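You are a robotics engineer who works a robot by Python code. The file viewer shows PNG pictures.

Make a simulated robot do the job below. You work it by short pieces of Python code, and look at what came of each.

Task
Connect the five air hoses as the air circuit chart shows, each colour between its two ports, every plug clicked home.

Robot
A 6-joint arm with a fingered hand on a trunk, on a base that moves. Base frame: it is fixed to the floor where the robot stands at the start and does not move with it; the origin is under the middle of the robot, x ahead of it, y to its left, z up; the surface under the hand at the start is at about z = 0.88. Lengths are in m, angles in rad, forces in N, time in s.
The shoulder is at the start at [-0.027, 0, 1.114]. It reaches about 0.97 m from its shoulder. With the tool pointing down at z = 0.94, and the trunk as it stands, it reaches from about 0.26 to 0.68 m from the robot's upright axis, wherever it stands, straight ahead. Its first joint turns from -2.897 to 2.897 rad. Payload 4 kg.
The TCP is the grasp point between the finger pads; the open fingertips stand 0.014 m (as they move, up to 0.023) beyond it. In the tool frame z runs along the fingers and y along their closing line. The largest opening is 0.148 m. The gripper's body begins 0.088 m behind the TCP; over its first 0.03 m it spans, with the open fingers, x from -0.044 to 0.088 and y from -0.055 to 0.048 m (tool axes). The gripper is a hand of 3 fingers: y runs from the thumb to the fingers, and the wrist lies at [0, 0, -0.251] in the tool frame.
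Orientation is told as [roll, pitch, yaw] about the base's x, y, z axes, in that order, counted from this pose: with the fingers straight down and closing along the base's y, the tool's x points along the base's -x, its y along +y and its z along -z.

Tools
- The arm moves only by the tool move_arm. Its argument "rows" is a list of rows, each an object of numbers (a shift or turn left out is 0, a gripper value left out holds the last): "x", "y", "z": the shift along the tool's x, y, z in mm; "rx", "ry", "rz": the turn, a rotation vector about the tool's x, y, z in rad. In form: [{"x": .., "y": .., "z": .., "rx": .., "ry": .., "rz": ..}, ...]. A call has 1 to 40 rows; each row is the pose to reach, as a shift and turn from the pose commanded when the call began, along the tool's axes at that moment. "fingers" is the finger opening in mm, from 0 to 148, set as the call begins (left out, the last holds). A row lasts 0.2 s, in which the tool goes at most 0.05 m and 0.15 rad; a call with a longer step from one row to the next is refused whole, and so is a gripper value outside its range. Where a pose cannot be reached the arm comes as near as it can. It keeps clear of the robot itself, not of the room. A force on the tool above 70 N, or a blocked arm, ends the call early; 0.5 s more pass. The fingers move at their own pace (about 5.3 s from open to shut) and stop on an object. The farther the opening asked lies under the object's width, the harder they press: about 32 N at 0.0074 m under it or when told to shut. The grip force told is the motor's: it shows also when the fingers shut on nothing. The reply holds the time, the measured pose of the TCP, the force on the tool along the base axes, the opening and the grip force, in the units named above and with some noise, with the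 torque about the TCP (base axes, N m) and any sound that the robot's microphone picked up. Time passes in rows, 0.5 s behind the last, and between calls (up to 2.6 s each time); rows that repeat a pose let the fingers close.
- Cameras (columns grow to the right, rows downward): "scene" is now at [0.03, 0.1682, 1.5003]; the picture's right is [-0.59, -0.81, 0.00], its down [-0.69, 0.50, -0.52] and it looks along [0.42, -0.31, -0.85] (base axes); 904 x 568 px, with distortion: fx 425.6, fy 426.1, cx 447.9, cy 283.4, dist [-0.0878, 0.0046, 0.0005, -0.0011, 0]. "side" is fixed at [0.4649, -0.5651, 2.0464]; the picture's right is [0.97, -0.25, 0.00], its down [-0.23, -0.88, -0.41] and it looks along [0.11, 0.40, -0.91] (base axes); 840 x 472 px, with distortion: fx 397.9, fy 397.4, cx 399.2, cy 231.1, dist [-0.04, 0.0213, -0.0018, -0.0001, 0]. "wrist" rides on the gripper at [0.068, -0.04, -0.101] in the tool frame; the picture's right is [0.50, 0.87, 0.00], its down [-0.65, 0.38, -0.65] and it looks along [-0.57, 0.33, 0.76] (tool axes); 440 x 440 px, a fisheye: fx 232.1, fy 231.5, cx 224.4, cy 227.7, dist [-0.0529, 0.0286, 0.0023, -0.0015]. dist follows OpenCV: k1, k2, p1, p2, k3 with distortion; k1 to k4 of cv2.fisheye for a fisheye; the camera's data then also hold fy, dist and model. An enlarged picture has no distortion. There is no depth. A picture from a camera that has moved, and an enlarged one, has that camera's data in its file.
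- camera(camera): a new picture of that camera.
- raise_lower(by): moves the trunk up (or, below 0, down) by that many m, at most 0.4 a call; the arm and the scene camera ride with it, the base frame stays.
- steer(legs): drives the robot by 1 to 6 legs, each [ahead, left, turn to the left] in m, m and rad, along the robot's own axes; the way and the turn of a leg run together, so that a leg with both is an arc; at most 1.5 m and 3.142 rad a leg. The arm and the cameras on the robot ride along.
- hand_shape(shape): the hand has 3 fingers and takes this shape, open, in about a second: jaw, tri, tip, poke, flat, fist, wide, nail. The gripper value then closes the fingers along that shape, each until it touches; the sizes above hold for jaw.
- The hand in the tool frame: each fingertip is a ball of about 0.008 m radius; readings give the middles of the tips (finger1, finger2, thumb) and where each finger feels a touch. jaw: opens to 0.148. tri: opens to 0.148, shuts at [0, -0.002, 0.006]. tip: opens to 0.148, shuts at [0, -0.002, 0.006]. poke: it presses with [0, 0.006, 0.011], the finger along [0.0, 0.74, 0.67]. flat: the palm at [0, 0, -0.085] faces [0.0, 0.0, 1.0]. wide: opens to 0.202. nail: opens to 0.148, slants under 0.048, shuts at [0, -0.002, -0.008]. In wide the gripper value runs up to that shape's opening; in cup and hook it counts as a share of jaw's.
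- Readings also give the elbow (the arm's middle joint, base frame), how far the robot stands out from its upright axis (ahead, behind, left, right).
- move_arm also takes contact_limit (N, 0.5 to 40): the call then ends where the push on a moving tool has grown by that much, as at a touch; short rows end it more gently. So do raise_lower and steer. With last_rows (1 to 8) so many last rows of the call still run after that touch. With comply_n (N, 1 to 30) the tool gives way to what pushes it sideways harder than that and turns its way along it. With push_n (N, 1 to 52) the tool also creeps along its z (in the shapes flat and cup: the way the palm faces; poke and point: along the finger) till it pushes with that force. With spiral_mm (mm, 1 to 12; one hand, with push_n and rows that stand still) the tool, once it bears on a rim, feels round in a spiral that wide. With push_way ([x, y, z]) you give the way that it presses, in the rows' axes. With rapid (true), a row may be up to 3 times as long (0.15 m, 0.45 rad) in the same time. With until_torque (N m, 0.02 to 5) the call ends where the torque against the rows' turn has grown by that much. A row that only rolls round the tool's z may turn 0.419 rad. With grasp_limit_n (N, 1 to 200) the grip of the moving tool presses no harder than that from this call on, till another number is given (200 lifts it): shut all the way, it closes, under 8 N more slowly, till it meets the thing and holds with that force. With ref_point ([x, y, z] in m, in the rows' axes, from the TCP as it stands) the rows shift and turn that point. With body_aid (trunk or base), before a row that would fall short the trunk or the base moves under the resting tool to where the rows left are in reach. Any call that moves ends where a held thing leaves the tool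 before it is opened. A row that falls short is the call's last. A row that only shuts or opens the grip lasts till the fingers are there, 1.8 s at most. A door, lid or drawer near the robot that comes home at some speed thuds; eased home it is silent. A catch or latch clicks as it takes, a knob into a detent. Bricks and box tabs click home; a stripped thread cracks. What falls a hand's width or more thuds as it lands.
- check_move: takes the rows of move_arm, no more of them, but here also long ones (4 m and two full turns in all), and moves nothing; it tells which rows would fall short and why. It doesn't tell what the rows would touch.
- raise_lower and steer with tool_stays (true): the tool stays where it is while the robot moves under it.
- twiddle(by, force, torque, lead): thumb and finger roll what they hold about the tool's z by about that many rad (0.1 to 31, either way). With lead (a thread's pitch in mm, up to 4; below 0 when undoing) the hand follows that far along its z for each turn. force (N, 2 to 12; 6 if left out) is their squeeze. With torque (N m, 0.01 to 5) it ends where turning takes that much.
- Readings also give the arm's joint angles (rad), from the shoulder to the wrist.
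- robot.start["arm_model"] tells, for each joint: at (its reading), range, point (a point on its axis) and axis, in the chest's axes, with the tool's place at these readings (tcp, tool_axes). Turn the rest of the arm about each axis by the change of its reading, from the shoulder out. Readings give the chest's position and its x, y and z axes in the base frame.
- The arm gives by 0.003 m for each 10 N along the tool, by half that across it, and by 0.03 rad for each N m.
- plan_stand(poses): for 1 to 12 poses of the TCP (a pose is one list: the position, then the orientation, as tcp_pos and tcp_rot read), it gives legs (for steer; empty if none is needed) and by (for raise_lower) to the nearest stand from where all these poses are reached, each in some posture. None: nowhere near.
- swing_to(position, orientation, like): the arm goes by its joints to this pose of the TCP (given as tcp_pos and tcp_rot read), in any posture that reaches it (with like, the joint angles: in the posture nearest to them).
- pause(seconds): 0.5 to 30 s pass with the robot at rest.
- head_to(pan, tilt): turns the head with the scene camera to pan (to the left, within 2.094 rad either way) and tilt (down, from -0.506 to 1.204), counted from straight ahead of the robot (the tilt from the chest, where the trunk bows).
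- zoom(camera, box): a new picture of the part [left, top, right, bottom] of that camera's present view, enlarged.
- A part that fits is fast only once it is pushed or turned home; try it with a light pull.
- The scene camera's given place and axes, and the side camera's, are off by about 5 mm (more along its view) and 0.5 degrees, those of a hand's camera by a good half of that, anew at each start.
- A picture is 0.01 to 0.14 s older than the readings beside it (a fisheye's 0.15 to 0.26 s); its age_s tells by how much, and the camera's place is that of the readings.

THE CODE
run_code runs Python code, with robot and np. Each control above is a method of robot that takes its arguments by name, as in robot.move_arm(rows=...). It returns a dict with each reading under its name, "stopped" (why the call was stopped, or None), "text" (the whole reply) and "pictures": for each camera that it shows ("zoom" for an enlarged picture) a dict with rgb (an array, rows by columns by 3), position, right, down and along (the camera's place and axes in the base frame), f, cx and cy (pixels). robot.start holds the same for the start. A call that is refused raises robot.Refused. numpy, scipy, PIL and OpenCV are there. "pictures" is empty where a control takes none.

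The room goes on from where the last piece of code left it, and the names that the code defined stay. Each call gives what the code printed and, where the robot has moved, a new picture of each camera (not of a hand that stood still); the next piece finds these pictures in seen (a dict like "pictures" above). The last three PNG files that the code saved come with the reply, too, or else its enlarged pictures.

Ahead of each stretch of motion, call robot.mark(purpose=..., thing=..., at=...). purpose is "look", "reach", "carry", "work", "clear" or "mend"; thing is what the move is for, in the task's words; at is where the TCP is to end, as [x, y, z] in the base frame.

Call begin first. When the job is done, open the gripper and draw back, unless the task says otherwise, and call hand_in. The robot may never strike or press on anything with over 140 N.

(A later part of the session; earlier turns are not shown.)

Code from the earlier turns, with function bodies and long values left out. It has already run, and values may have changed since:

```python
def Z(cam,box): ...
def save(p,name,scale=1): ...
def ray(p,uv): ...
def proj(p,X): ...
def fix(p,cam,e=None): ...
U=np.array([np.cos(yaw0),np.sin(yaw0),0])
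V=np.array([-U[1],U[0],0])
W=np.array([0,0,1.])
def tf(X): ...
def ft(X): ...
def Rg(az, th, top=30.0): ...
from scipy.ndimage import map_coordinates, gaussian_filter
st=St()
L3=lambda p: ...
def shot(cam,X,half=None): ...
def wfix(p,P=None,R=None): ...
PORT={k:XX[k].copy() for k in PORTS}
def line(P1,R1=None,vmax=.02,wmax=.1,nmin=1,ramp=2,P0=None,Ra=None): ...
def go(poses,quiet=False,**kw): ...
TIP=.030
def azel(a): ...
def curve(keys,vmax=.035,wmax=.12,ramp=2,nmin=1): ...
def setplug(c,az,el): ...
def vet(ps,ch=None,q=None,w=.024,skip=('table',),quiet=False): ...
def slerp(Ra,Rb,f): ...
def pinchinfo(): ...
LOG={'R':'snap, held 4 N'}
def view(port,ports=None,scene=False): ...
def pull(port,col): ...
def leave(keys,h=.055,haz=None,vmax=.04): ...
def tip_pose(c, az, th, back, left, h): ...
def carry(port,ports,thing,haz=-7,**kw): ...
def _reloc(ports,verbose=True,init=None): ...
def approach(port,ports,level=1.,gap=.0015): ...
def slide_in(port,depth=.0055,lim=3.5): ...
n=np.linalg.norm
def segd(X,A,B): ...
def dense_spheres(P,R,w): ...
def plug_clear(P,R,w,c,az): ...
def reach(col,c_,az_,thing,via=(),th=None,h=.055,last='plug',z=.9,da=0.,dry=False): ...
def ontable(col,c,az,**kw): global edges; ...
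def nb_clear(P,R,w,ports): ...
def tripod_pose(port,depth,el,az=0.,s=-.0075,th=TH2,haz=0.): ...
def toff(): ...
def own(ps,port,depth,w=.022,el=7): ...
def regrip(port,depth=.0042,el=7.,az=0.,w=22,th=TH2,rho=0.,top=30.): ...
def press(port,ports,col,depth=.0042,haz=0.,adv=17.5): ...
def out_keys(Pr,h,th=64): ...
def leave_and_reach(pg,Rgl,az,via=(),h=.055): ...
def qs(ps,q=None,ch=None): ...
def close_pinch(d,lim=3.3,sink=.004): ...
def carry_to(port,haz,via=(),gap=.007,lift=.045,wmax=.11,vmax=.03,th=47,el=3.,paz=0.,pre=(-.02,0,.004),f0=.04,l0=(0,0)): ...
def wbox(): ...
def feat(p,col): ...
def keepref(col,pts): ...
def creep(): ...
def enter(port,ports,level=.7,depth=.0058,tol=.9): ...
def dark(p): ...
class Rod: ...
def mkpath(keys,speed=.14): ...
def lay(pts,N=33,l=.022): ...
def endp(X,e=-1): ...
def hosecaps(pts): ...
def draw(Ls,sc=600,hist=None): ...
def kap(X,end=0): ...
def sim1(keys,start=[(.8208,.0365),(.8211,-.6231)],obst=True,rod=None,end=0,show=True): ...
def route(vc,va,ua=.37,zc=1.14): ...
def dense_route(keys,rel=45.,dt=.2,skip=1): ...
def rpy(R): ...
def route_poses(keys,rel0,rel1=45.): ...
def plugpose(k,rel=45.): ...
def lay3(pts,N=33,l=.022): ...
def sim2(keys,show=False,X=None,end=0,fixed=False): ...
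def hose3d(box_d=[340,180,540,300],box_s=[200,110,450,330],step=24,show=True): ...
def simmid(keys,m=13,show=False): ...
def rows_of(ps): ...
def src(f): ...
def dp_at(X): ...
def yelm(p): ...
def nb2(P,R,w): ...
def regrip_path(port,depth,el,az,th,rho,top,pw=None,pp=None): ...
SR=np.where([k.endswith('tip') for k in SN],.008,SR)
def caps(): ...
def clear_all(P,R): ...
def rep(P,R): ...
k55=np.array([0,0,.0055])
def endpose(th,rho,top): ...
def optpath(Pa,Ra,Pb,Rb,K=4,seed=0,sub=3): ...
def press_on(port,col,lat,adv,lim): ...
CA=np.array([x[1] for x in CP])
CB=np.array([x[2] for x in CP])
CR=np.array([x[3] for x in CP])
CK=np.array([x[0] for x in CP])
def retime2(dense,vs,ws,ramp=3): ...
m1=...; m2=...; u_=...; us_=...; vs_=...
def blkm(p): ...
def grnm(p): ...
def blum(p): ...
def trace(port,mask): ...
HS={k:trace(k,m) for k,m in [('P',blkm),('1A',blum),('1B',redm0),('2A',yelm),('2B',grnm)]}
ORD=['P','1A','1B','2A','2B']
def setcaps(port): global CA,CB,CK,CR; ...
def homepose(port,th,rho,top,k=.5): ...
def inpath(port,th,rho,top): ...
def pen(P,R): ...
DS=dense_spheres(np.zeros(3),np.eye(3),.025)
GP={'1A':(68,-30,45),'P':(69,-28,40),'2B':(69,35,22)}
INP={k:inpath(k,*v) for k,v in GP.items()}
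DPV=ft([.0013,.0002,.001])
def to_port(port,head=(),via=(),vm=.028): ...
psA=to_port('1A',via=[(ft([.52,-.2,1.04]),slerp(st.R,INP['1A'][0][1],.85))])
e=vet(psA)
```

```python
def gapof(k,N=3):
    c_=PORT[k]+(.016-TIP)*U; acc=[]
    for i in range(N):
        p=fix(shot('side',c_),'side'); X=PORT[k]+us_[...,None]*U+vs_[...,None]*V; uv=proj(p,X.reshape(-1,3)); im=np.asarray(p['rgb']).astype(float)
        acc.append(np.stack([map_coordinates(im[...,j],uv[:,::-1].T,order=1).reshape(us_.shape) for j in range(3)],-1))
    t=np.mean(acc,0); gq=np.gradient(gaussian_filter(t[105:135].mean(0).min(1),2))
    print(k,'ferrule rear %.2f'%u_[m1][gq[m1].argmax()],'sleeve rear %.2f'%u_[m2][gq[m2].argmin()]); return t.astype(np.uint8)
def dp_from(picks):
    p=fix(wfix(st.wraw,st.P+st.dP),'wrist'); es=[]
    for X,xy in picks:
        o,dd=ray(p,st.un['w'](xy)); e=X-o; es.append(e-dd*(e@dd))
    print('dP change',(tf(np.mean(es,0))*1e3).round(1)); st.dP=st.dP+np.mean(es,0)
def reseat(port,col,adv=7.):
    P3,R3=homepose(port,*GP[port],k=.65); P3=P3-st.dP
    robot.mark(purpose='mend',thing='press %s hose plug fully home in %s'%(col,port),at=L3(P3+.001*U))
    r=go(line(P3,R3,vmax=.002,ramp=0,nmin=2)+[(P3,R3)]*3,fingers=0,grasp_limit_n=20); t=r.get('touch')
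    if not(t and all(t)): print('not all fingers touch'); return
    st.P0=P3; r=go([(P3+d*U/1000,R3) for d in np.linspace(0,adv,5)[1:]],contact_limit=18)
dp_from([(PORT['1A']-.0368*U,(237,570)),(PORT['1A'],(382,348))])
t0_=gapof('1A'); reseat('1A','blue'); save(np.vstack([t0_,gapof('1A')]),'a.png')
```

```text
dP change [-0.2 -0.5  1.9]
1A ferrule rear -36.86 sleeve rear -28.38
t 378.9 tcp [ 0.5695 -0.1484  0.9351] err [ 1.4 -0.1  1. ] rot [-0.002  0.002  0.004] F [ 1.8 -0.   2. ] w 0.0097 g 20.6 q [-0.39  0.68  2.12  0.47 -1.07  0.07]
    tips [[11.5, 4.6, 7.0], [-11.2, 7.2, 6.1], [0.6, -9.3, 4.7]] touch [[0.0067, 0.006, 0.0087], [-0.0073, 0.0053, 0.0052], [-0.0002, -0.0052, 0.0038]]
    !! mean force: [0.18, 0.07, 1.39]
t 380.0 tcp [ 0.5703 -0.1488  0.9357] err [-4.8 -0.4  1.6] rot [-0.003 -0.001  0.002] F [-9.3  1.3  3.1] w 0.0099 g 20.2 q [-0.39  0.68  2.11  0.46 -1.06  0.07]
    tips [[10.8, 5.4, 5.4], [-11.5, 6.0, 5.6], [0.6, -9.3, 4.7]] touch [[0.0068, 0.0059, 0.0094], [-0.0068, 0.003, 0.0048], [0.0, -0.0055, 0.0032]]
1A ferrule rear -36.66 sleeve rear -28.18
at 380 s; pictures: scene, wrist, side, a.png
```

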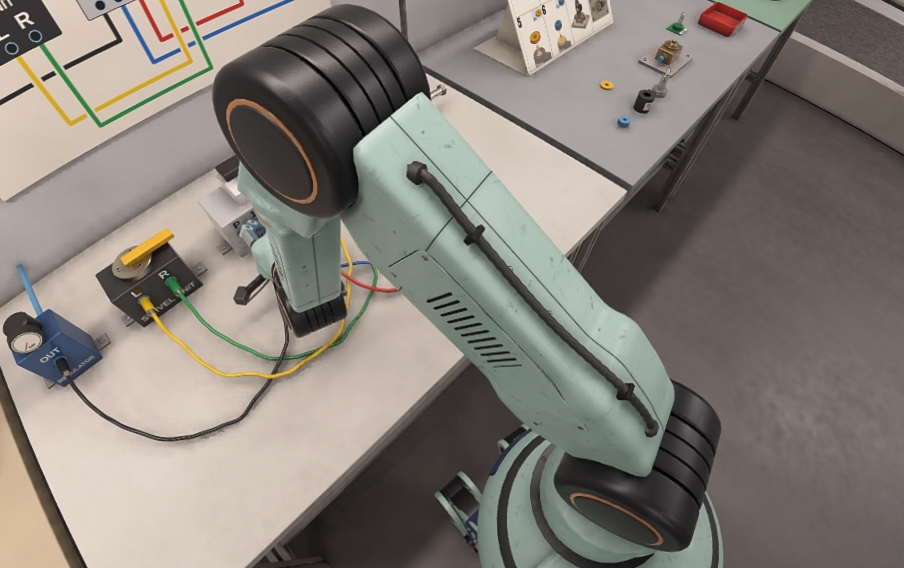

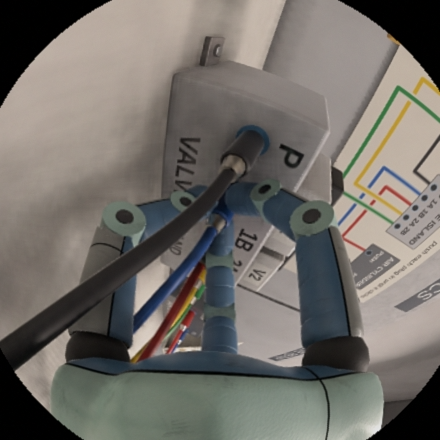

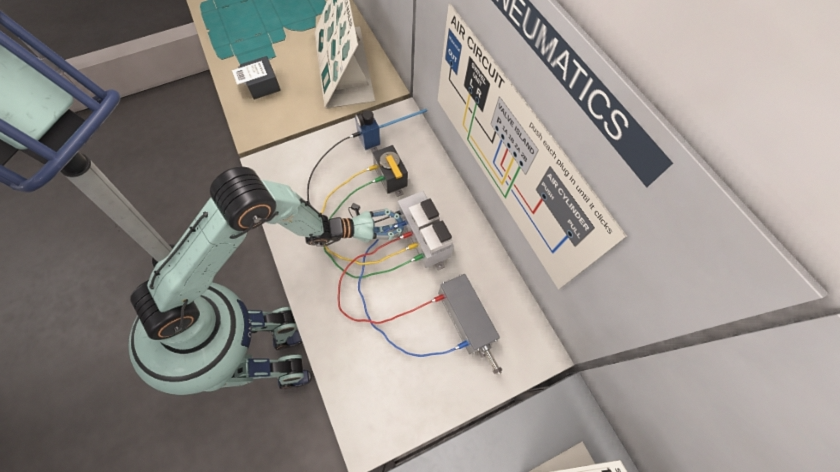

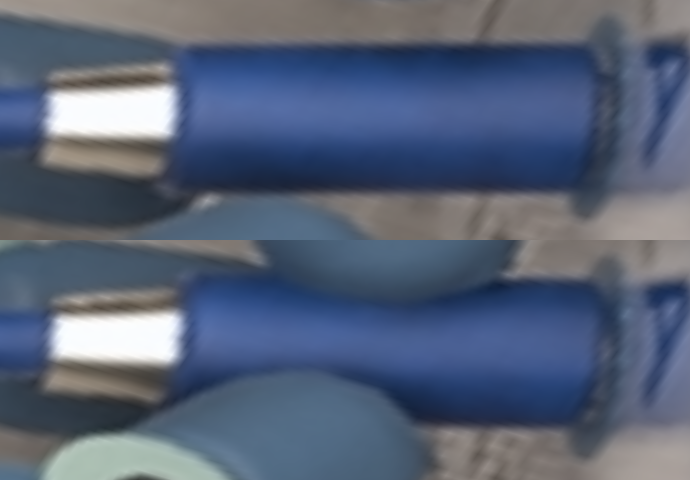

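```python
r=go([(st.P+f*ft([.004,0,.0007]),st.R) for f in (.35,.7,1)],contact_limit=10); save(np.vstack([t0_,gapof('1A')]),'a.png')
```

```text
t 381.0 tcp [ 0.5717 -0.1485  0.9364] err [-7.4 -0.1  1.6] rot [-0.002  0.002  0.004] F [-14.7   0.7   1.7] w 0.0103 g 19.6 q [-0.39  0.68  2.1   0.47 -1.05  0.07]
    tips [[10.8, 5.4, 5.4], [-11.5, 6.0, 5.6], [0.4, -10.5, 5.5]] touch [[0.0068, 0.0062, 0.0095], [-0.0087, 0.004, 0.0046], [0.0, -0.0049, 0.0037]]
1A ferrule rear -35.73 sleeve rear -27.25
at 381 s; pictures: scene, wrist, side, a.png
```

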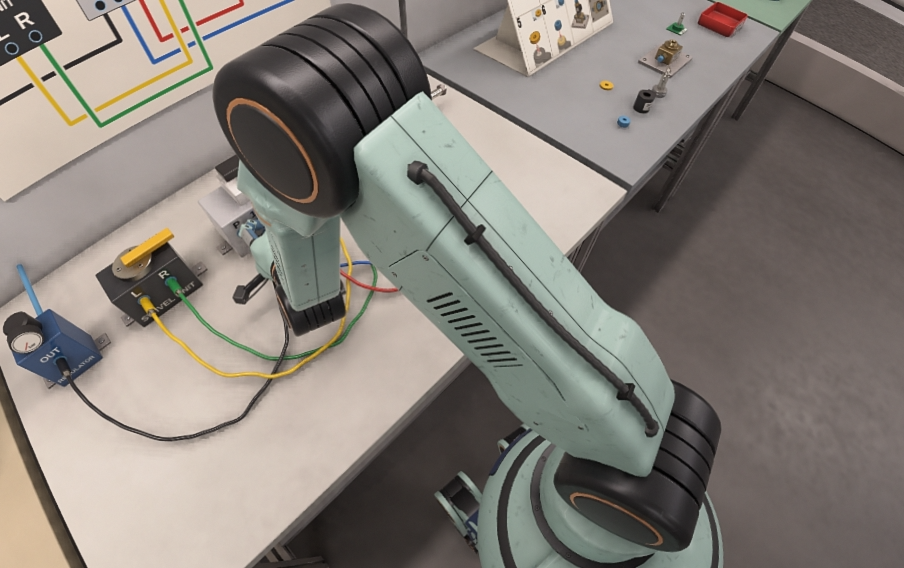

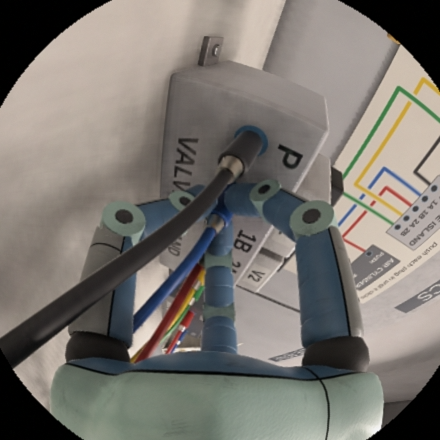

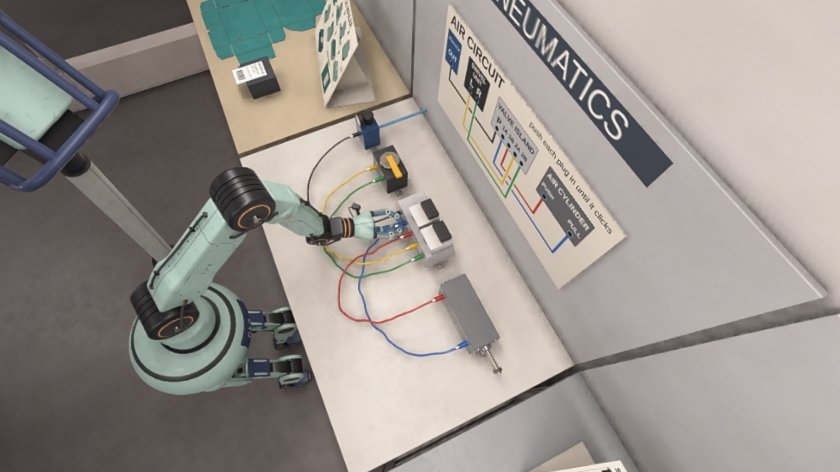

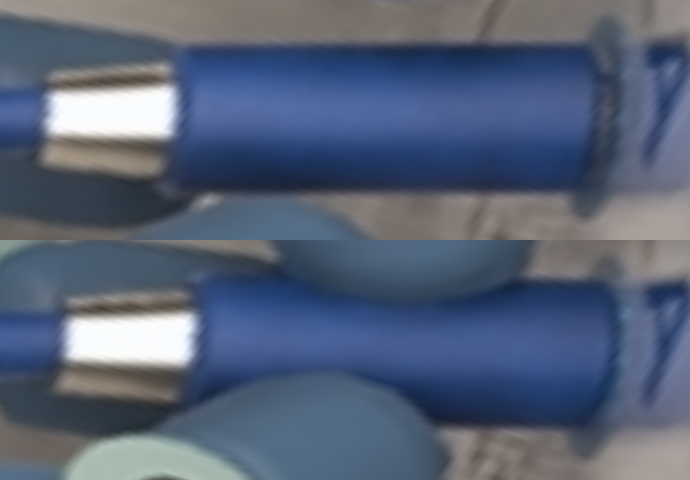

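```python
def lightpull(port,col):
    Fu=tf(st.last['contact_force'])[0]; back=(-Fu*.5+3.)/1000; P_=st.P.copy()
    robot.mark(purpose='work',thing='light pull on %s hose plug in %s'%(col,port),at=L3(P_-back*U))
    r=go([(P_-back*f*U,st.R) for f in [.4,.8,1]]); LOG[port]+='; re-pressed, pull %.1f N'%tf(r['contact_force'])[0]; gapof(port)
lightpull('1A','blue')
setcaps('P'); res_=[]
for th in (64,66,68):
  for rho in range(-60,11,5):
    for top in range(30,58,3):
        if rho+30-top>-20: continue
        P2,R2=homepose('P',th,rho,top); d_,_=clear_all(P2,R2)
        res_.append((round((pen(P2,R2)**2).sum()+.004*abs(rho+30-top)+.003*abs(top-30)-.05*min(5,d_[:,:2].min()*1e3),2),th,rho,top))
res_.sort()
for x in res_[:4]+[x for x in res_ if x[1]==66][:3]+[x for x in res_ if x[1]==68][:3]: print('  ',x,rep(*homepose('P',*x[1:])))
```

```text
t 381.8 tcp [ 0.5691 -0.1493  0.9356] err [ 0.4 -0.9  0.8] rot [-0.001 -0.     0.001] F [2.9 0.2 0.8] w 0.0102 g 20.2 q [-0.39  0.68  2.11  0.46 -1.06  0.07]
    tips [[10.8, 5.4, 5.4], [-10.9, 6.2, 6.0], [0.7, -10.0, 5.5]] touch [[0.0072, 0.0053, 0.009], [-0.0066, 0.0044, 0.005], [0.0002, -0.0057, 0.0038]]
1A ferrule rear -35.59 sleeve rear -27.11
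   (np.float64(-0.05), 64, -35, 39) [(1023.3, 'wrist'), (5.6, 'f2tip+'), (2.7, 'palm')]
   (np.float64(-0.04), 64, -35, 36) [(1023.3, 'wrist'), (4.5, 'f2tip+'), (2.8, 'palm')]
   (np.float64(-0.03), 64, -30, 45) [(1028.6, 'wrist'), (5.3, 'f2tip+'), (4.3, 'palm')]
   (np.float64(-0.02), 64, -35, 33) [(1023.4, 'wrist'), (3.5, 'f2dip'), (2.9, 'palm')]
   (np.float64(0.19), 66, -25, 48) [(1025.5, 'wrist'), (3.5, 'f2dip'), (2.0, 'thbase')]
   (np.float64(0.24), 66, -30, 45) [(1021.0, 'wrist'), (5.0, 'f2dip'), (0.9, 'palm')]
   (np.float64(0.26), 66, -30, 42) [(1021.1, 'wrist'), (3.6, 'f2dip'), (1.0, 'palm')]
   (np.float64(1.89), 68, -30, 42) [(1013.4, 'wrist'), (3.0, 'f2dip'), (-2.3, 'palm')]
   (np.float64(2.39), 68, -30, 45) [(1013.3, 'wrist'), (4.4, 'f2dip'), (-2.4, 'palm')]
   (np.float64(2.58), 68, -25, 48) [(1017.5, 'wrist'), (2.9, 'f2dip'), (-0.9, 'palm')]
at 382 s; pictures: scene, wrist, side, 1338_zoom.png, 1340_zoom.png, 1342_zoom.png
```

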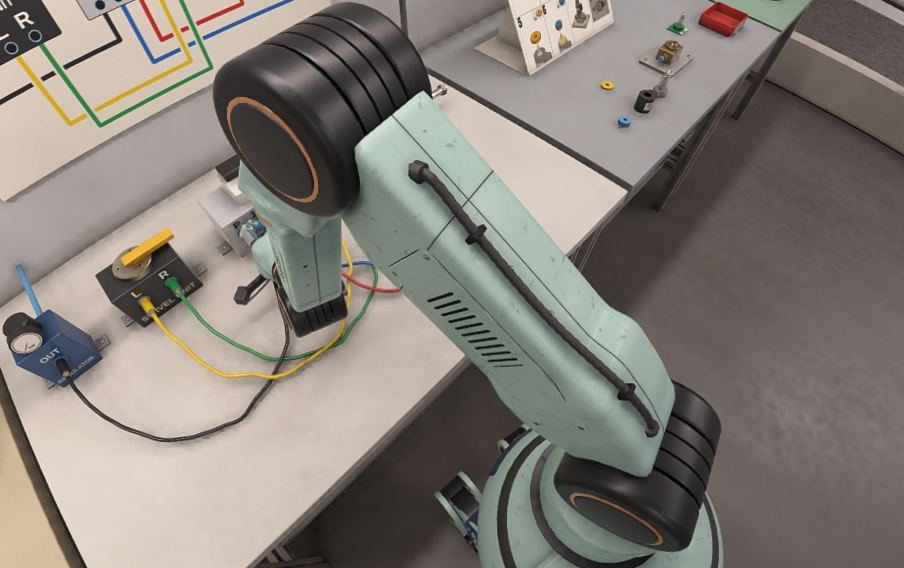

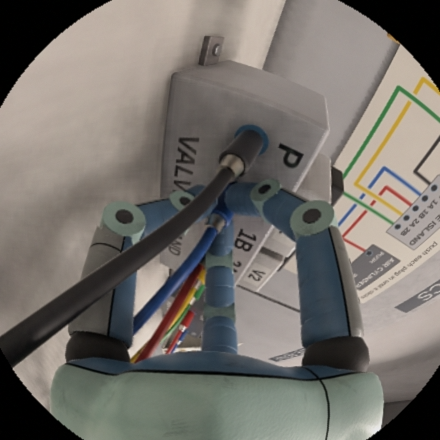

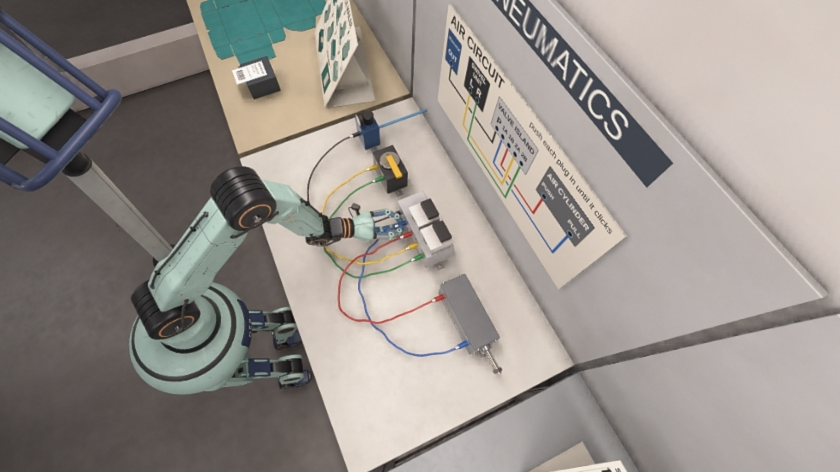

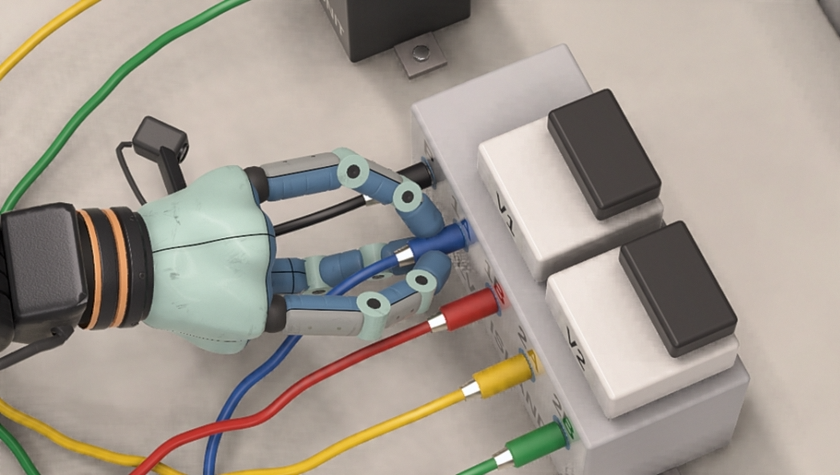

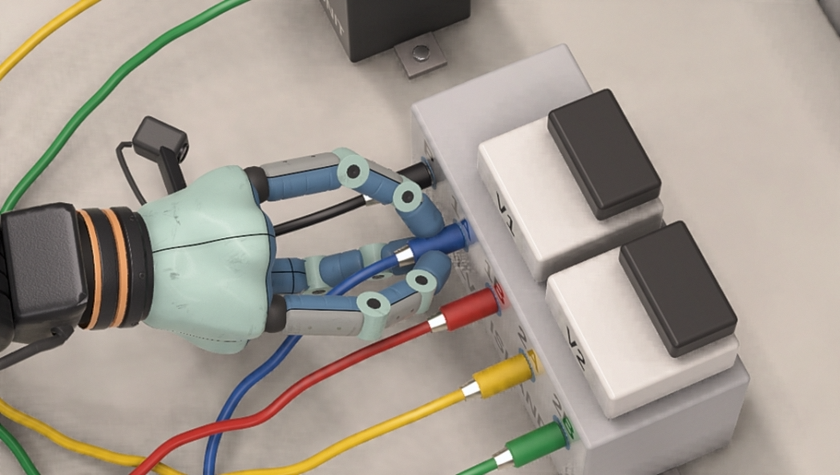

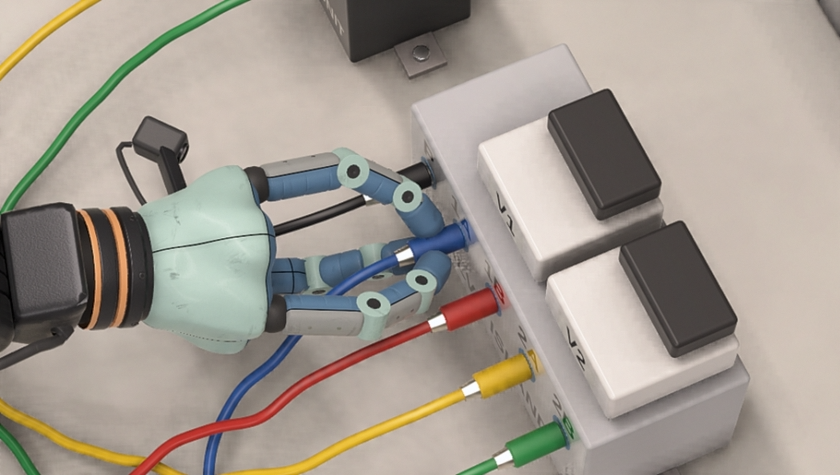

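```python
GP['P']=(66,-30,45); INP['P']=inpath('P',*GP['P']); DPV=ft([.0011,-.0002,.0019])
pd_=fix(Z('side',[305,150,430,240]),'side'); ps_=fix(Z('scene',[130,255,330,390]),'scene'); HRr=trace('R',grnm); print((HRr[::2]*1e3).round().tolist())
def outhead(port):
    Pr=st.P+.0015*U; dn=[(p-DPV,R) for p,R in INP[port]][::-1]; e0=Pr-dn[0][0]
    return Pr,[(p+e0*max(0,1-i/12),R) for i,(p,R) in enumerate(dn)]
Pr,hd=outhead('1A'); psB=to_port('P',head=hd,via=[((hd[-1][0]+INP['P'][0][0]-DPV)/2+.010*W,slerp(hd[-1][1],INP['P'][0][1],.5))]); e=vet(psB)
for p,R in psB:
    cam=tf(p+DPV+R@np.array([.076,-.044,-.112])); print((tf(p-PORT['P'])*1e3).round(),rep(p+DPV,R)[1:],'cam-green %.0f'%(np.linalg.norm(HRr-cam,axis=1).min()*1e3-25))
save(np.asarray(ps_['rgb']),'a.png')
```

```text
P cost 1.43
    [-39.6   9.8  49.6] [ -9. -24.] [(1075.5, 'thpip'), (45.8, 'f2tip+'), (27.7, 'thtip')]
    [-38.    9.7  44.4] [ -9. -24.] [(1070.9, 'thpip'), (41.4, 'f2tip+'), (22.6, 'thtip')]
    [-36.4   9.5  39.1] [-10. -24.] [(1066.3, 'thpip'), (37.0, 'f2tip+'), (17.8, 'thtip')]
    [-34.8   9.3  34. ] [-10. -24.] [(1061.9, 'thpip'), (32.8, 'f2tip+'), (13.2, 'thtip')]
    [-33.2   8.9  28.8] [-10. -23.] [(1056.4, 'wrist'), (28.7, 'f2tip+'), (9.1, 'thtip')]
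    [-31.5   8.5  23.7] [-11. -23.] [(1050.7, 'wrist'), (24.9, 'f2tip+'), (5.8, 'thtip')]
    [-29.8   7.8  18.6] [-11. -23.] [(1045.0, 'wrist'), (20.9, 'f2tip+'), (3.6, 'thtip')]
    [-28.    6.8  13.7] [-11. -22.] [(1039.2, 'wrist'), (16.9, 'f2tip+'), (2.7, 'thtip')]
    [-26.    5.5   9. ] [-12. -22.] [(1033.3, 'wrist'), (13.1, 'f2tip+'), (2.7, 'thtip')]
    [-23.8   3.7   4.4] [-12. -21.] [(1027.2, 'wrist'), (9.1, 'f2tip+'), (3.6, 'thtip')]
    [-21.5   1.5  -0.1] [-13. -21.] [(1021.0, 'wrist'), (5.0, 'f2dip'), (0.9, 'palm')]
[[556.0, 28.0, 935.0], [536.0, 27.0, 935.0], [516.0, 27.0, 930.0], [496.0, 27.0, 924.0], [476.0, 24.0, 917.0], [456.0, 17.0, 909.0], [436.0, 10.0, 902.0]]
rows 15 ik err 0.0000 max dq 0.12 qmin [-0.5   0.47  2.07  0.24 -1.05  0.  ] qmax [-0.32  0.68  2.2   0.62 -0.86  0.29] {'valve': (5, 'f1tip', 14), 'vbody': (29, 'f1tip', 0), 'table': (11, 'thpip', 14)}
[-27. -35.   2.] [(3.2, 'f2tip'), (6.2, 'thbase')] cam-green 52
[-31. -33.   8.] [(3.4, 'thtip'), (7.9, 'thpip+')] cam-green 60
[-35. -32.  14.] [(2.8, 'thtip'), (4.1, 'thpip')] cam-green 69
[-38. -31.  22.] [(4.6, 'thtip'), (2.6, 'thpip')] cam-green 80
[-41. -30.  32.] [(11.3, 'thtip'), (4.7, 'thpip')] cam-green 89
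[-44. -29.  45.] [(22.3, 'thtip'), (14.3, 'thpip')] cam-green 99
[-46. -22.  56.] [(36.2, 'thtip'), (23.7, 'thdip')] cam-green 105
[-46.  -3.  59.] [(48.8, 'f2tip'), (30.3, 'thdip')] cam-green 101
[-45.  11.  49.] [(44.8, 'f2tip+'), (26.4, 'thtip')] cam-green 88
[-41.  10.  35.] [(33.0, 'f2tip+'), (13.4, 'thtip')] cam-green 68
[-38.  10.  24.] [(25.0, 'f2tip+'), (5.9, 'thtip')] cam-green 53
[-35.   8.  16.] [(18.7, 'f2tip+'), (2.9, 'thtip')] cam-green 41
[-32.   7.   9.] [(13.0, 'f2tip+'), (2.8, 'thtip')] cam-green 30
[-29.   4.   3.] [(7.6, 'f2tip+'), (3.9, 'f2tip')] cam-green 21
[-28.   3.  -0.] [(5.0, 'f2dip'), (0.9, 'palm')] cam-green 18
at 382 s; pictures: a.png
```

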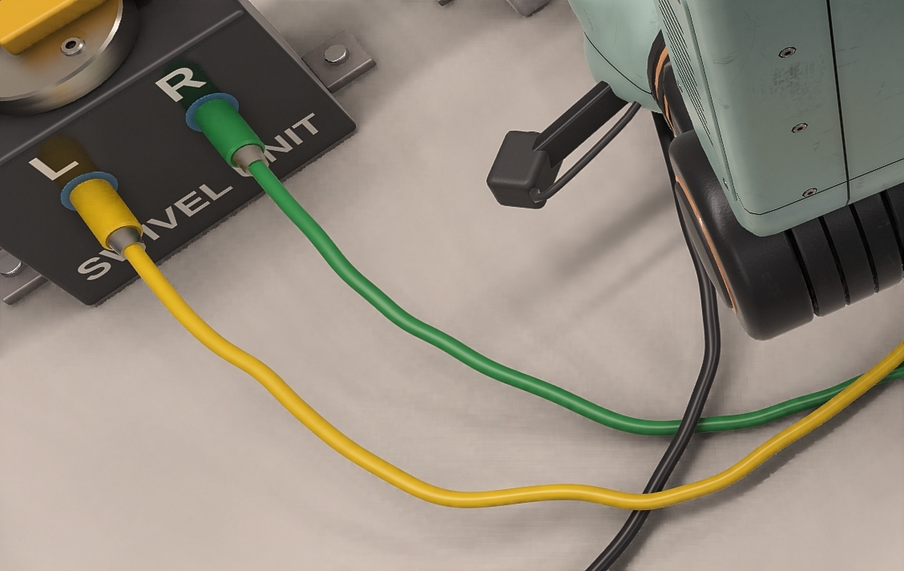

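```python
robot.mark(purpose='clear',thing='blue hose plug in 1A',at=L3(hd[-1][0]))
r=go([(Pr,st.R)]*2,fingers=25,grasp_limit_n=5)
robot.mark(purpose='mend',thing='black hose plug in P, 1 mm short of its seat',at=L3(psB[-1][0]))
r=go(psB); st.dP=DPV.copy(); st.th,st.rho,st.top=GP['P']; setplug(PORT['P']+(.0152-TIP)*U,0,0); view('P')
```

```text
t 382.8 tcp [ 0.5695 -0.1498  0.9355] err [-0.7 -1.5  0.7] rot [-0.002  0.003  0.002] F [-0.2 -0.3 -0.6] w 0.0265 g 0.0 q [-0.39  0.68  2.11  0.47 -1.06  0.07]
    tips [[18.0, 10.5, 6.6], [-18.6, 9.6, 5.9], [0.2, -19.8, 4.6]] touch None
t 386.2 tcp [ 0.5682 -0.1095  0.9358] err [-0.  -0.7  0.6] rot [-0.001  0.003 -0.001] F [-0.1 -0.5 -0.3] w 0.0265 g 0.0 q [-0.48  0.68  2.07  0.62 -1.02 -0.  ]
    tips [[18.0, 10.5, 6.6], [-18.6, 9.6, 5.9], [0.2, -19.8, 4.6]] touch None
model px: w tip [447. 276.] rear [244. 590.]  d tip [1324.  305.] rear [924. 468.]
predicted tip - port [15.2  0.   0. ] azel 0.0 0.0
at 386 s; pictures: scene, wrist, side, a.png
```

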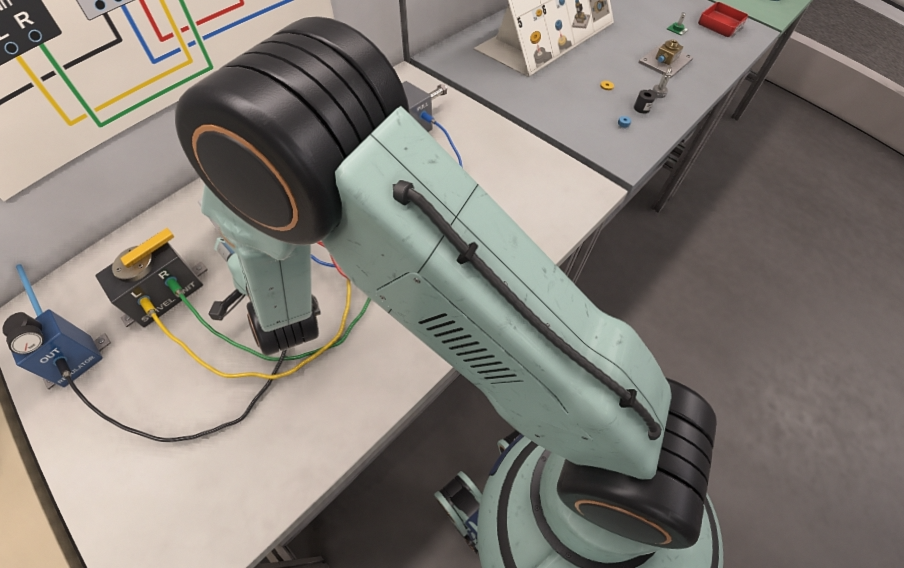

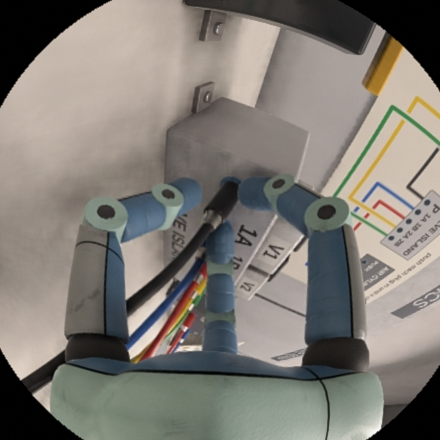

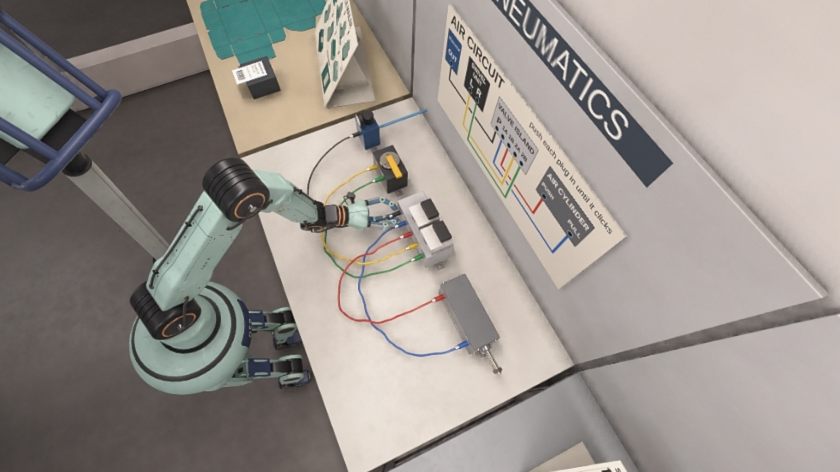

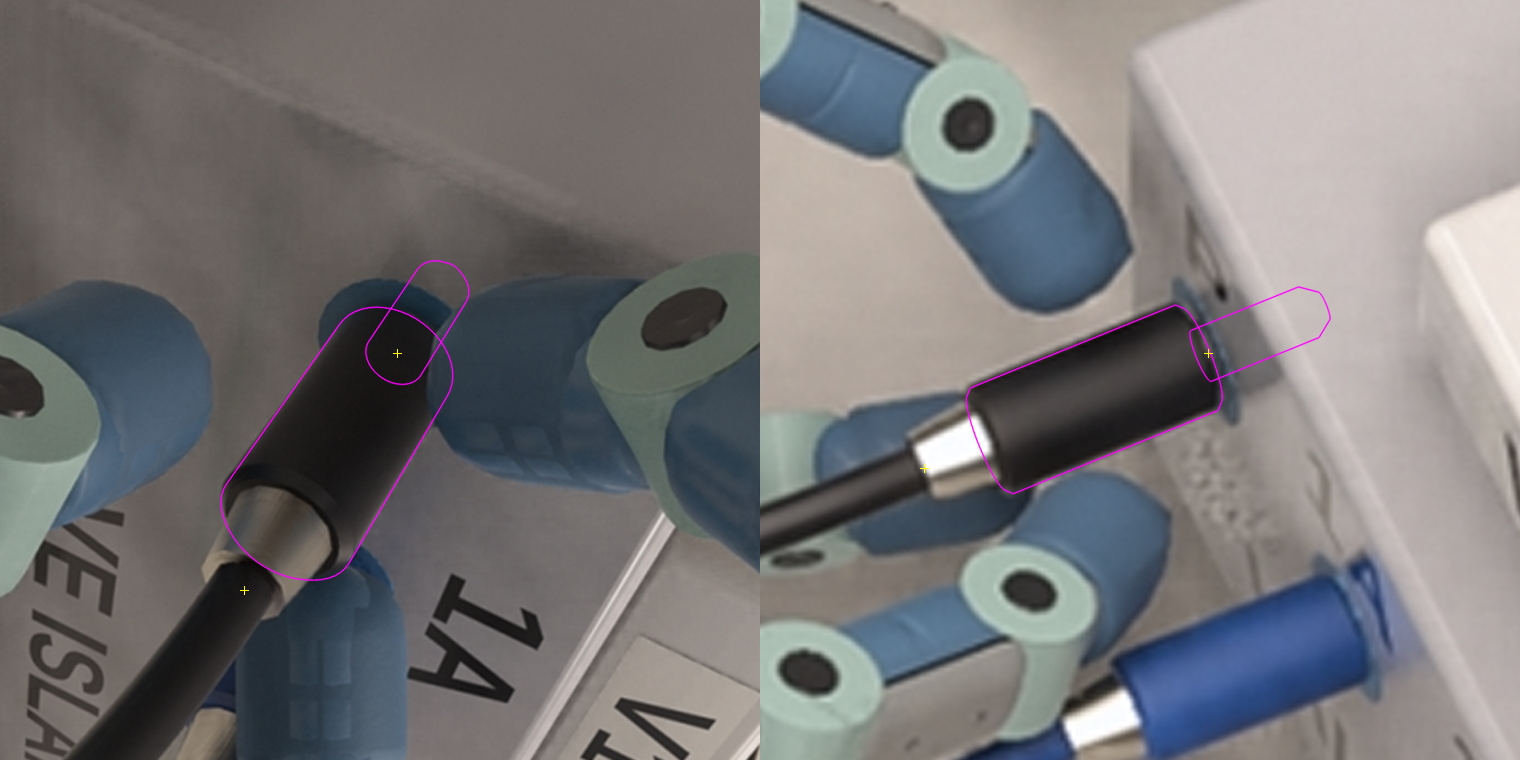

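```python
t0_=gapof('P'); st.dP=DPV+.0005*U; reseat('P','black',adv=11.); t1_=gapof('P')
gq=np.gradient(gaussian_filter(t1_.astype(float)[105:135].mean(0).min(1),2))
if u_[m1][gq[m1].argmax()]>-36.1: lightpull('P','black')
save(np.vstack([t0_,t1_,gapof('P')]),'a.png')
```

```text
P ferrule rear -36.86 sleeve rear -28.38
t 388.1 tcp [ 0.5676 -0.1095  0.9359] err [-0.1 -1.2  0.7] rot [ 0.    -0.002 -0.   ] F [3.  1.3 1.1] w 0.0093 g 20.0 q [-0.48  0.68  2.07  0.61 -1.02  0.  ]
    tips [[11.0, 5.3, 6.0], [-12.7, 5.6, 6.0], [-0.3, -11.3, 4.5]] touch [[0.0064, 0.0051, 0.0093], [-0.0077, 0.0051, 0.0059], [-0.0011, -0.0057, 0.0039]]
    !! mean force: [2.1, 1.76, 0.79]
t 389.2 tcp [ 0.572  -0.1081  0.9362] err [-6.7  0.2  1. ] rot [-0.002 -0.001 -0.   ] F [-16.    2.2   3.2] w 0.0104 g 20.0 q [-0.48  0.68  2.06  0.62 -1.01 -0.01]
    tips [[9.5, 6.0, 5.2], [-12.3, 5.3, 6.3], [-0.3, -11.3, 4.5]] touch [[0.006, 0.0057, 0.0095], [-0.0084, 0.0048, 0.0048], [-0.0004, -0.0059, 0.0039]]
P ferrule rear -35.73 sleeve rear -27.25
t 390.0 tcp [ 0.5688 -0.1087  0.9372] err [ 1.1 -0.4  2. ] rot [ 0.002 -0.004 -0.001] F [5.5 2.  1.8] w 0.0103 g 20.0 q [-0.48  0.68  2.07  0.61 -1.02  0.  ]
    tips [[10.6, 6.7, 6.5], [-11.3, 5.2, 6.5], [-0.3, -11.3, 4.5]] touch [[0.007, 0.0055, 0.0087], [-0.0075, 0.0052, 0.005], [-0.0012, -0.0056, 0.0041]]
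P ferrule rear -35.59 sleeve rear -27.11
P ferrule rear -35.59 sleeve rear -27.11
at 390 s; pictures: scene, wrist, side, a.png
```

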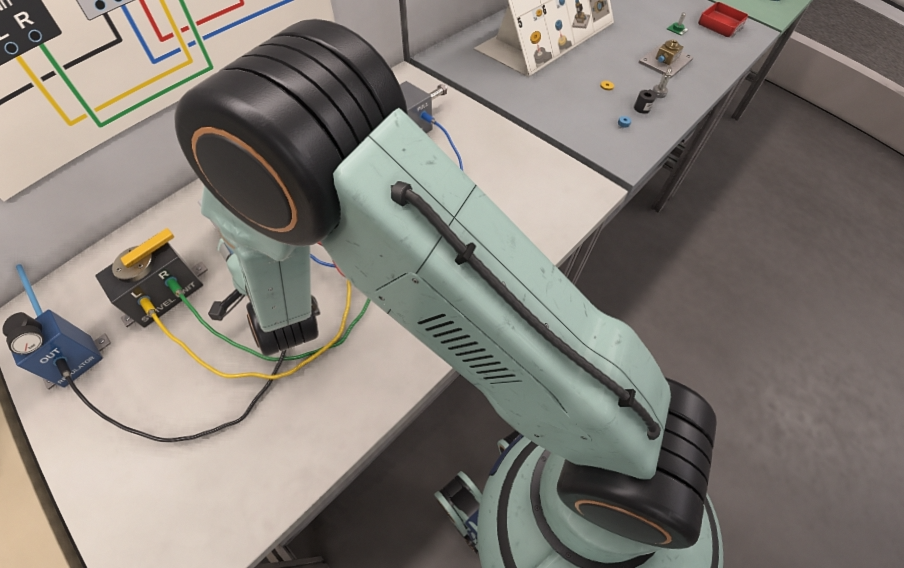

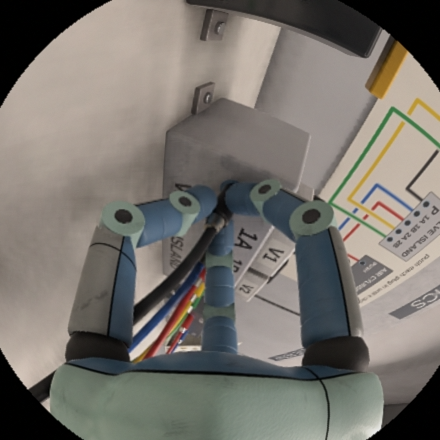

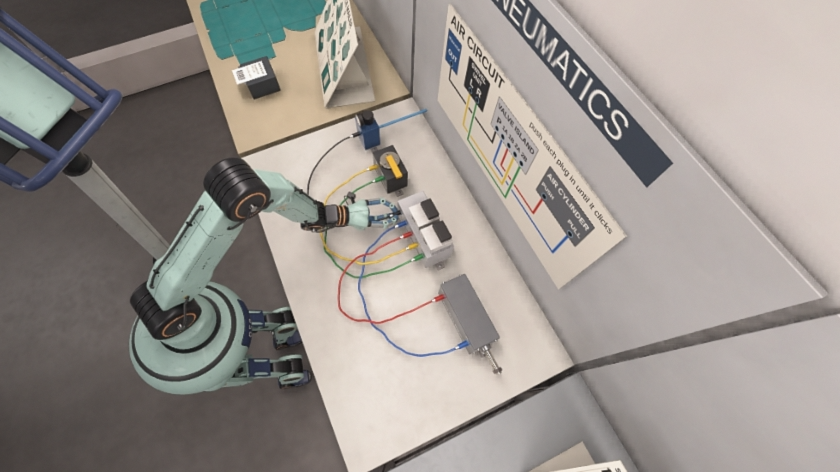

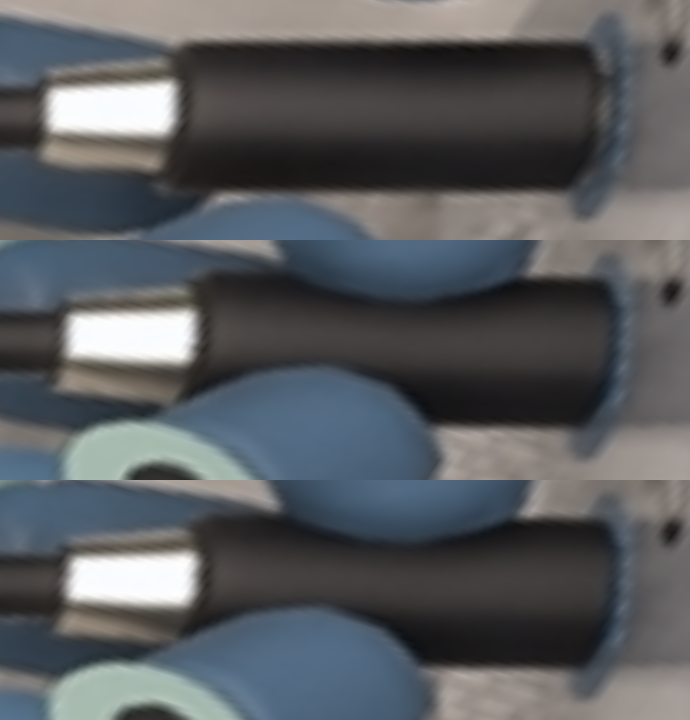

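```python
Pr,hd=outhead('P'); DPV=ft([.0015,-.0003,.0009])
psC=to_port('2B',head=hd,via=[((hd[-1][0]+INP['2B'][0][0]-DPV)/2+.022*W-.006*U,slerp(hd[-1][1],INP['2B'][0][1],.5))],vm=.03); e=vet(psC)
setcaps('2B'); print([min(x[0] for x in rep(p+DPV,R)) for p,R in psC])
if e[0]<1e-3 and e[1]<.45:
    robot.mark(purpose='clear',thing='black hose plug in P',at=L3(hd[-1][0]))
    r=go([(Pr,st.R)]*2,fingers=25,grasp_limit_n=5)
    robot.mark(purpose='mend',thing='green hose plug in 2B, 1 mm short of its seat',at=L3(psC[-1][0]))
    r=go(psC); st.dP=DPV.copy(); st.th,st.rho,st.top=GP['2B']; setplug(PORT['2B']+(.0154-TIP)*U,0,0); view('2B')
```

```text
rows 22 ik err 0.0000 max dq 0.19 qmin [-0.5   0.37  2.08 -0.59 -1.09  0.02] qmax [ 0.15  0.69  2.26  0.63 -0.75  1.98] {'valve': (6, 'f1tip', 0), 'vbody': (29, 'f1tip', 21), 'table': (10, 'f2pip', 21)}
[3.3, 3.1, 2.9, 5.2, 11.8, 24.0, 29.0, 34.8, 44.6, 47.9, 51.7, 47.8, 41.7, 36.1, 33.5, 25.2, 12.7, 5.4, 2.9, 2.8, 3.2, 3.8]
t 390.9 tcp [ 0.5689 -0.1094  0.9358] err [-0.3 -1.1  0.6] rot [-0.002  0.002  0.   ] F [-0.2  0.6  0.1] w 0.0259 g 0.0 q [-0.48  0.68  2.07  0.62 -1.02 -0.  ]
    tips [[17.4, 10.5, 4.0], [-16.6, 11.0, 6.2], [-0.3, -18.7, 5.5]] touch None
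t 395.7 tcp [ 0.5689 -0.2727  0.9381] err [ 1.2 -0.4  0.7] rot [-0.001 -0.003  0.002] F [0.4 0.  0.8] w 0.0242 g 0.2 q [ 0.14  0.69  2.08 -0.59 -1.09  1.98]
    tips [[17.6, 10.4, 6.5], [-18.0, 10.6, 5.7], [0.0, -20.2, 5.5]] touch None
model px: w tip [430. 256.] rear [282. 624.]  d tip [1322.  302.] rear [926. 472.]
predicted tip - port [15.4 -0.   0. ] azel 0.0 0.0
at 396 s; pictures: scene, wrist, side, a.png
```

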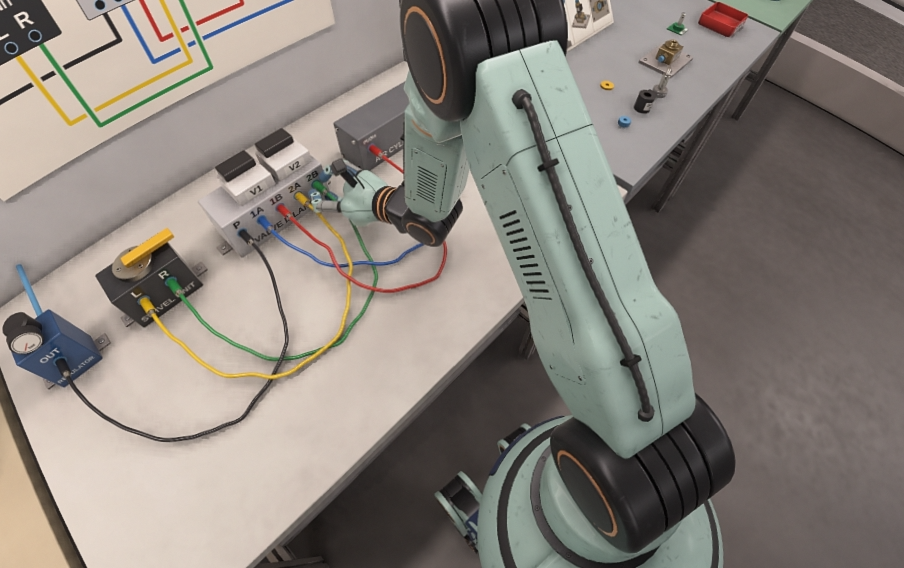

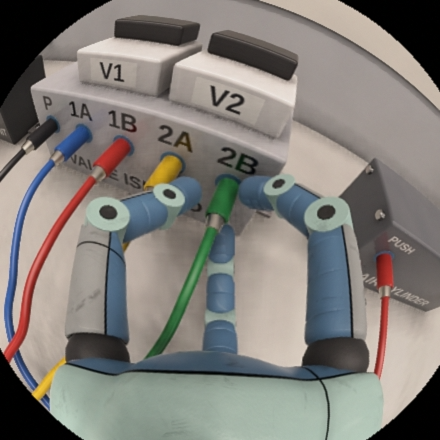

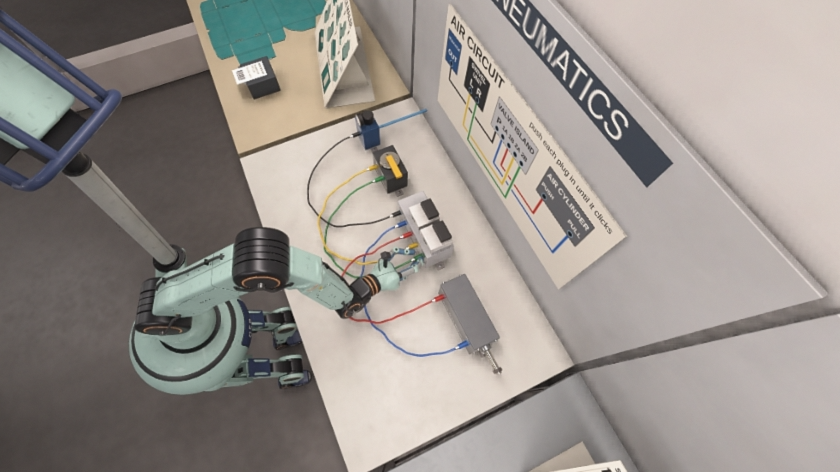

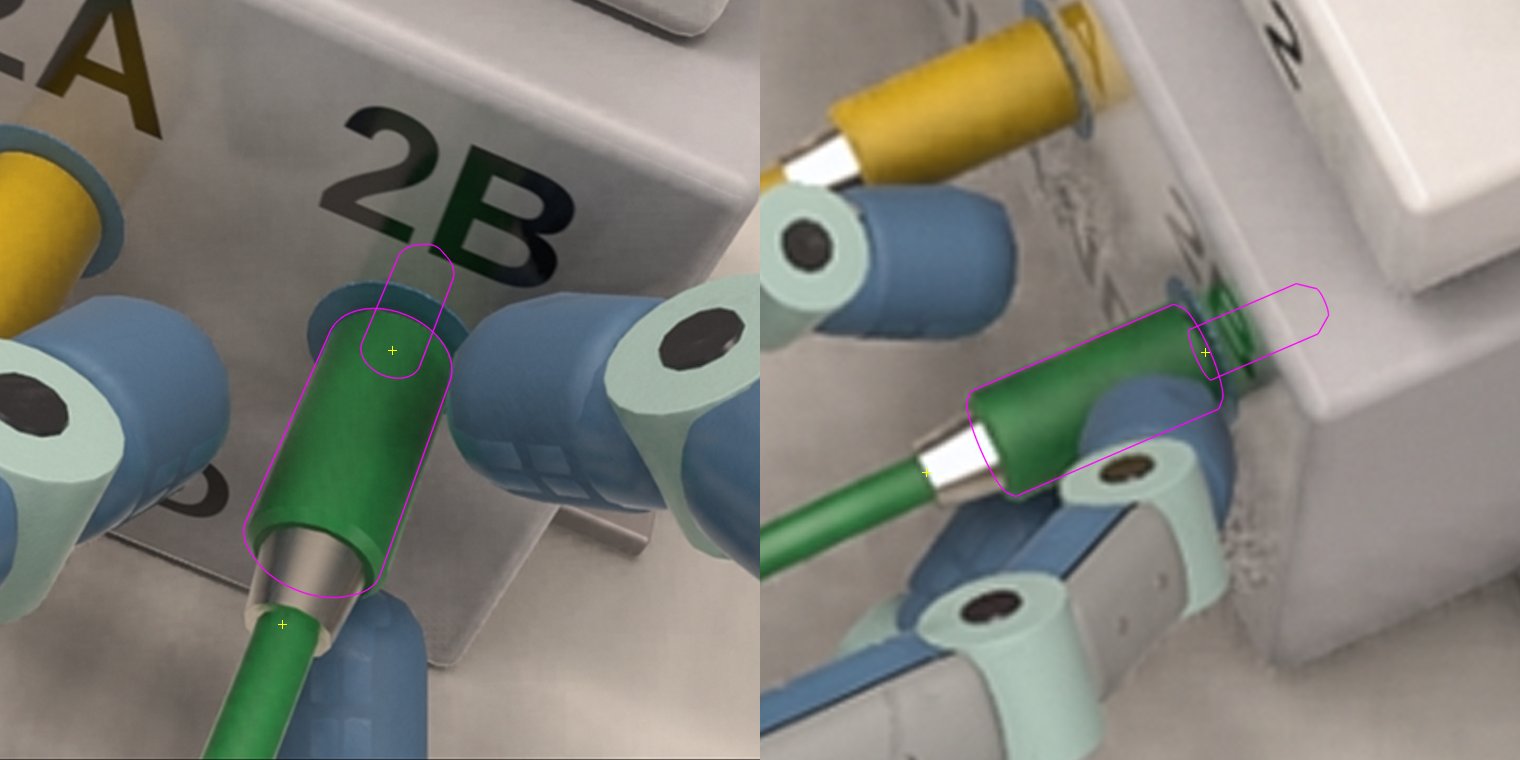

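```python
t0_=gapof('2B'); st.dP=DPV+ft([.0005,.0003,0]); reseat('2B','green',adv=11.); t1_=gapof('2B')
gq=np.gradient(gaussian_filter(t1_.astype(float)[105:135].mean(0).min(1),2))
if u_[m1][gq[m1].argmax()]>-36.1: lightpull('2B','green')
save(np.vstack([t0_,t1_,gapof('2B')]),'a.png')
```

```text
2B ferrule rear -36.53 sleeve rear -27.92
t 397.8 tcp [ 0.5691 -0.2723  0.9378] err [ 1.9  0.2 -0.1] rot [-0.002 -0.003  0.005] F [1.9 2.4 0.3] w 0.0081 g 20.3 q [ 0.14  0.69  2.08 -0.59 -1.09  1.98]
    tips [[11.3, 5.5, 4.9], [-10.8, 6.6, 5.8], [0.3, -10.4, 5.8]] touch [[0.0057, 0.0045, 0.0065], [-0.0065, 0.0045, 0.0048], [-0.0006, -0.0061, 0.0049]]
    !! mean force: [1.33, 1.53, -0.09]
t 399.0 tcp [ 0.5707 -0.2735  0.9391] err [-7.5 -1.   1.2] rot [-0.002 -0.001  0.003] F [-16.7   2.5   0. ] w 0.0092 g 20.3 q [ 0.14  0.69  2.07 -0.6  -1.08  1.99]
    tips [[10.1, 6.4, 3.7], [-11.3, 6.5, 5.7], [-0.2, -10.4, 5.7]] touch [[0.0055, 0.0036, 0.0077], [-0.0083, 0.0033, 0.005], [-0.0003, -0.0058, 0.0048]]
2B ferrule rear -35.33 sleeve rear -26.78
t 399.9 tcp [ 0.569  -0.2728  0.938 ] err [ 2.1 -0.3  0.1] rot [-0.002 -0.006  0.002] F [5.2 2.1 0.5] w 0.0087 g 19.9 q [ 0.15  0.69  2.08 -0.59 -1.09  1.98]
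    tips [[11.3, 6.0, 4.3], [-11.1, 6.7, 6.2], [-0.2, -10.4, 5.7]] touch [[0.0055, 0.0037, 0.0066], [-0.0073, 0.0038, 0.0048], [-0.0005, -0.0057, 0.0048]]
2B ferrule rear -35.39 sleeve rear -26.91
2B ferrule rear -35.39 sleeve rear -26.91
at 400 s; pictures: scene, wrist, side, a.png
```

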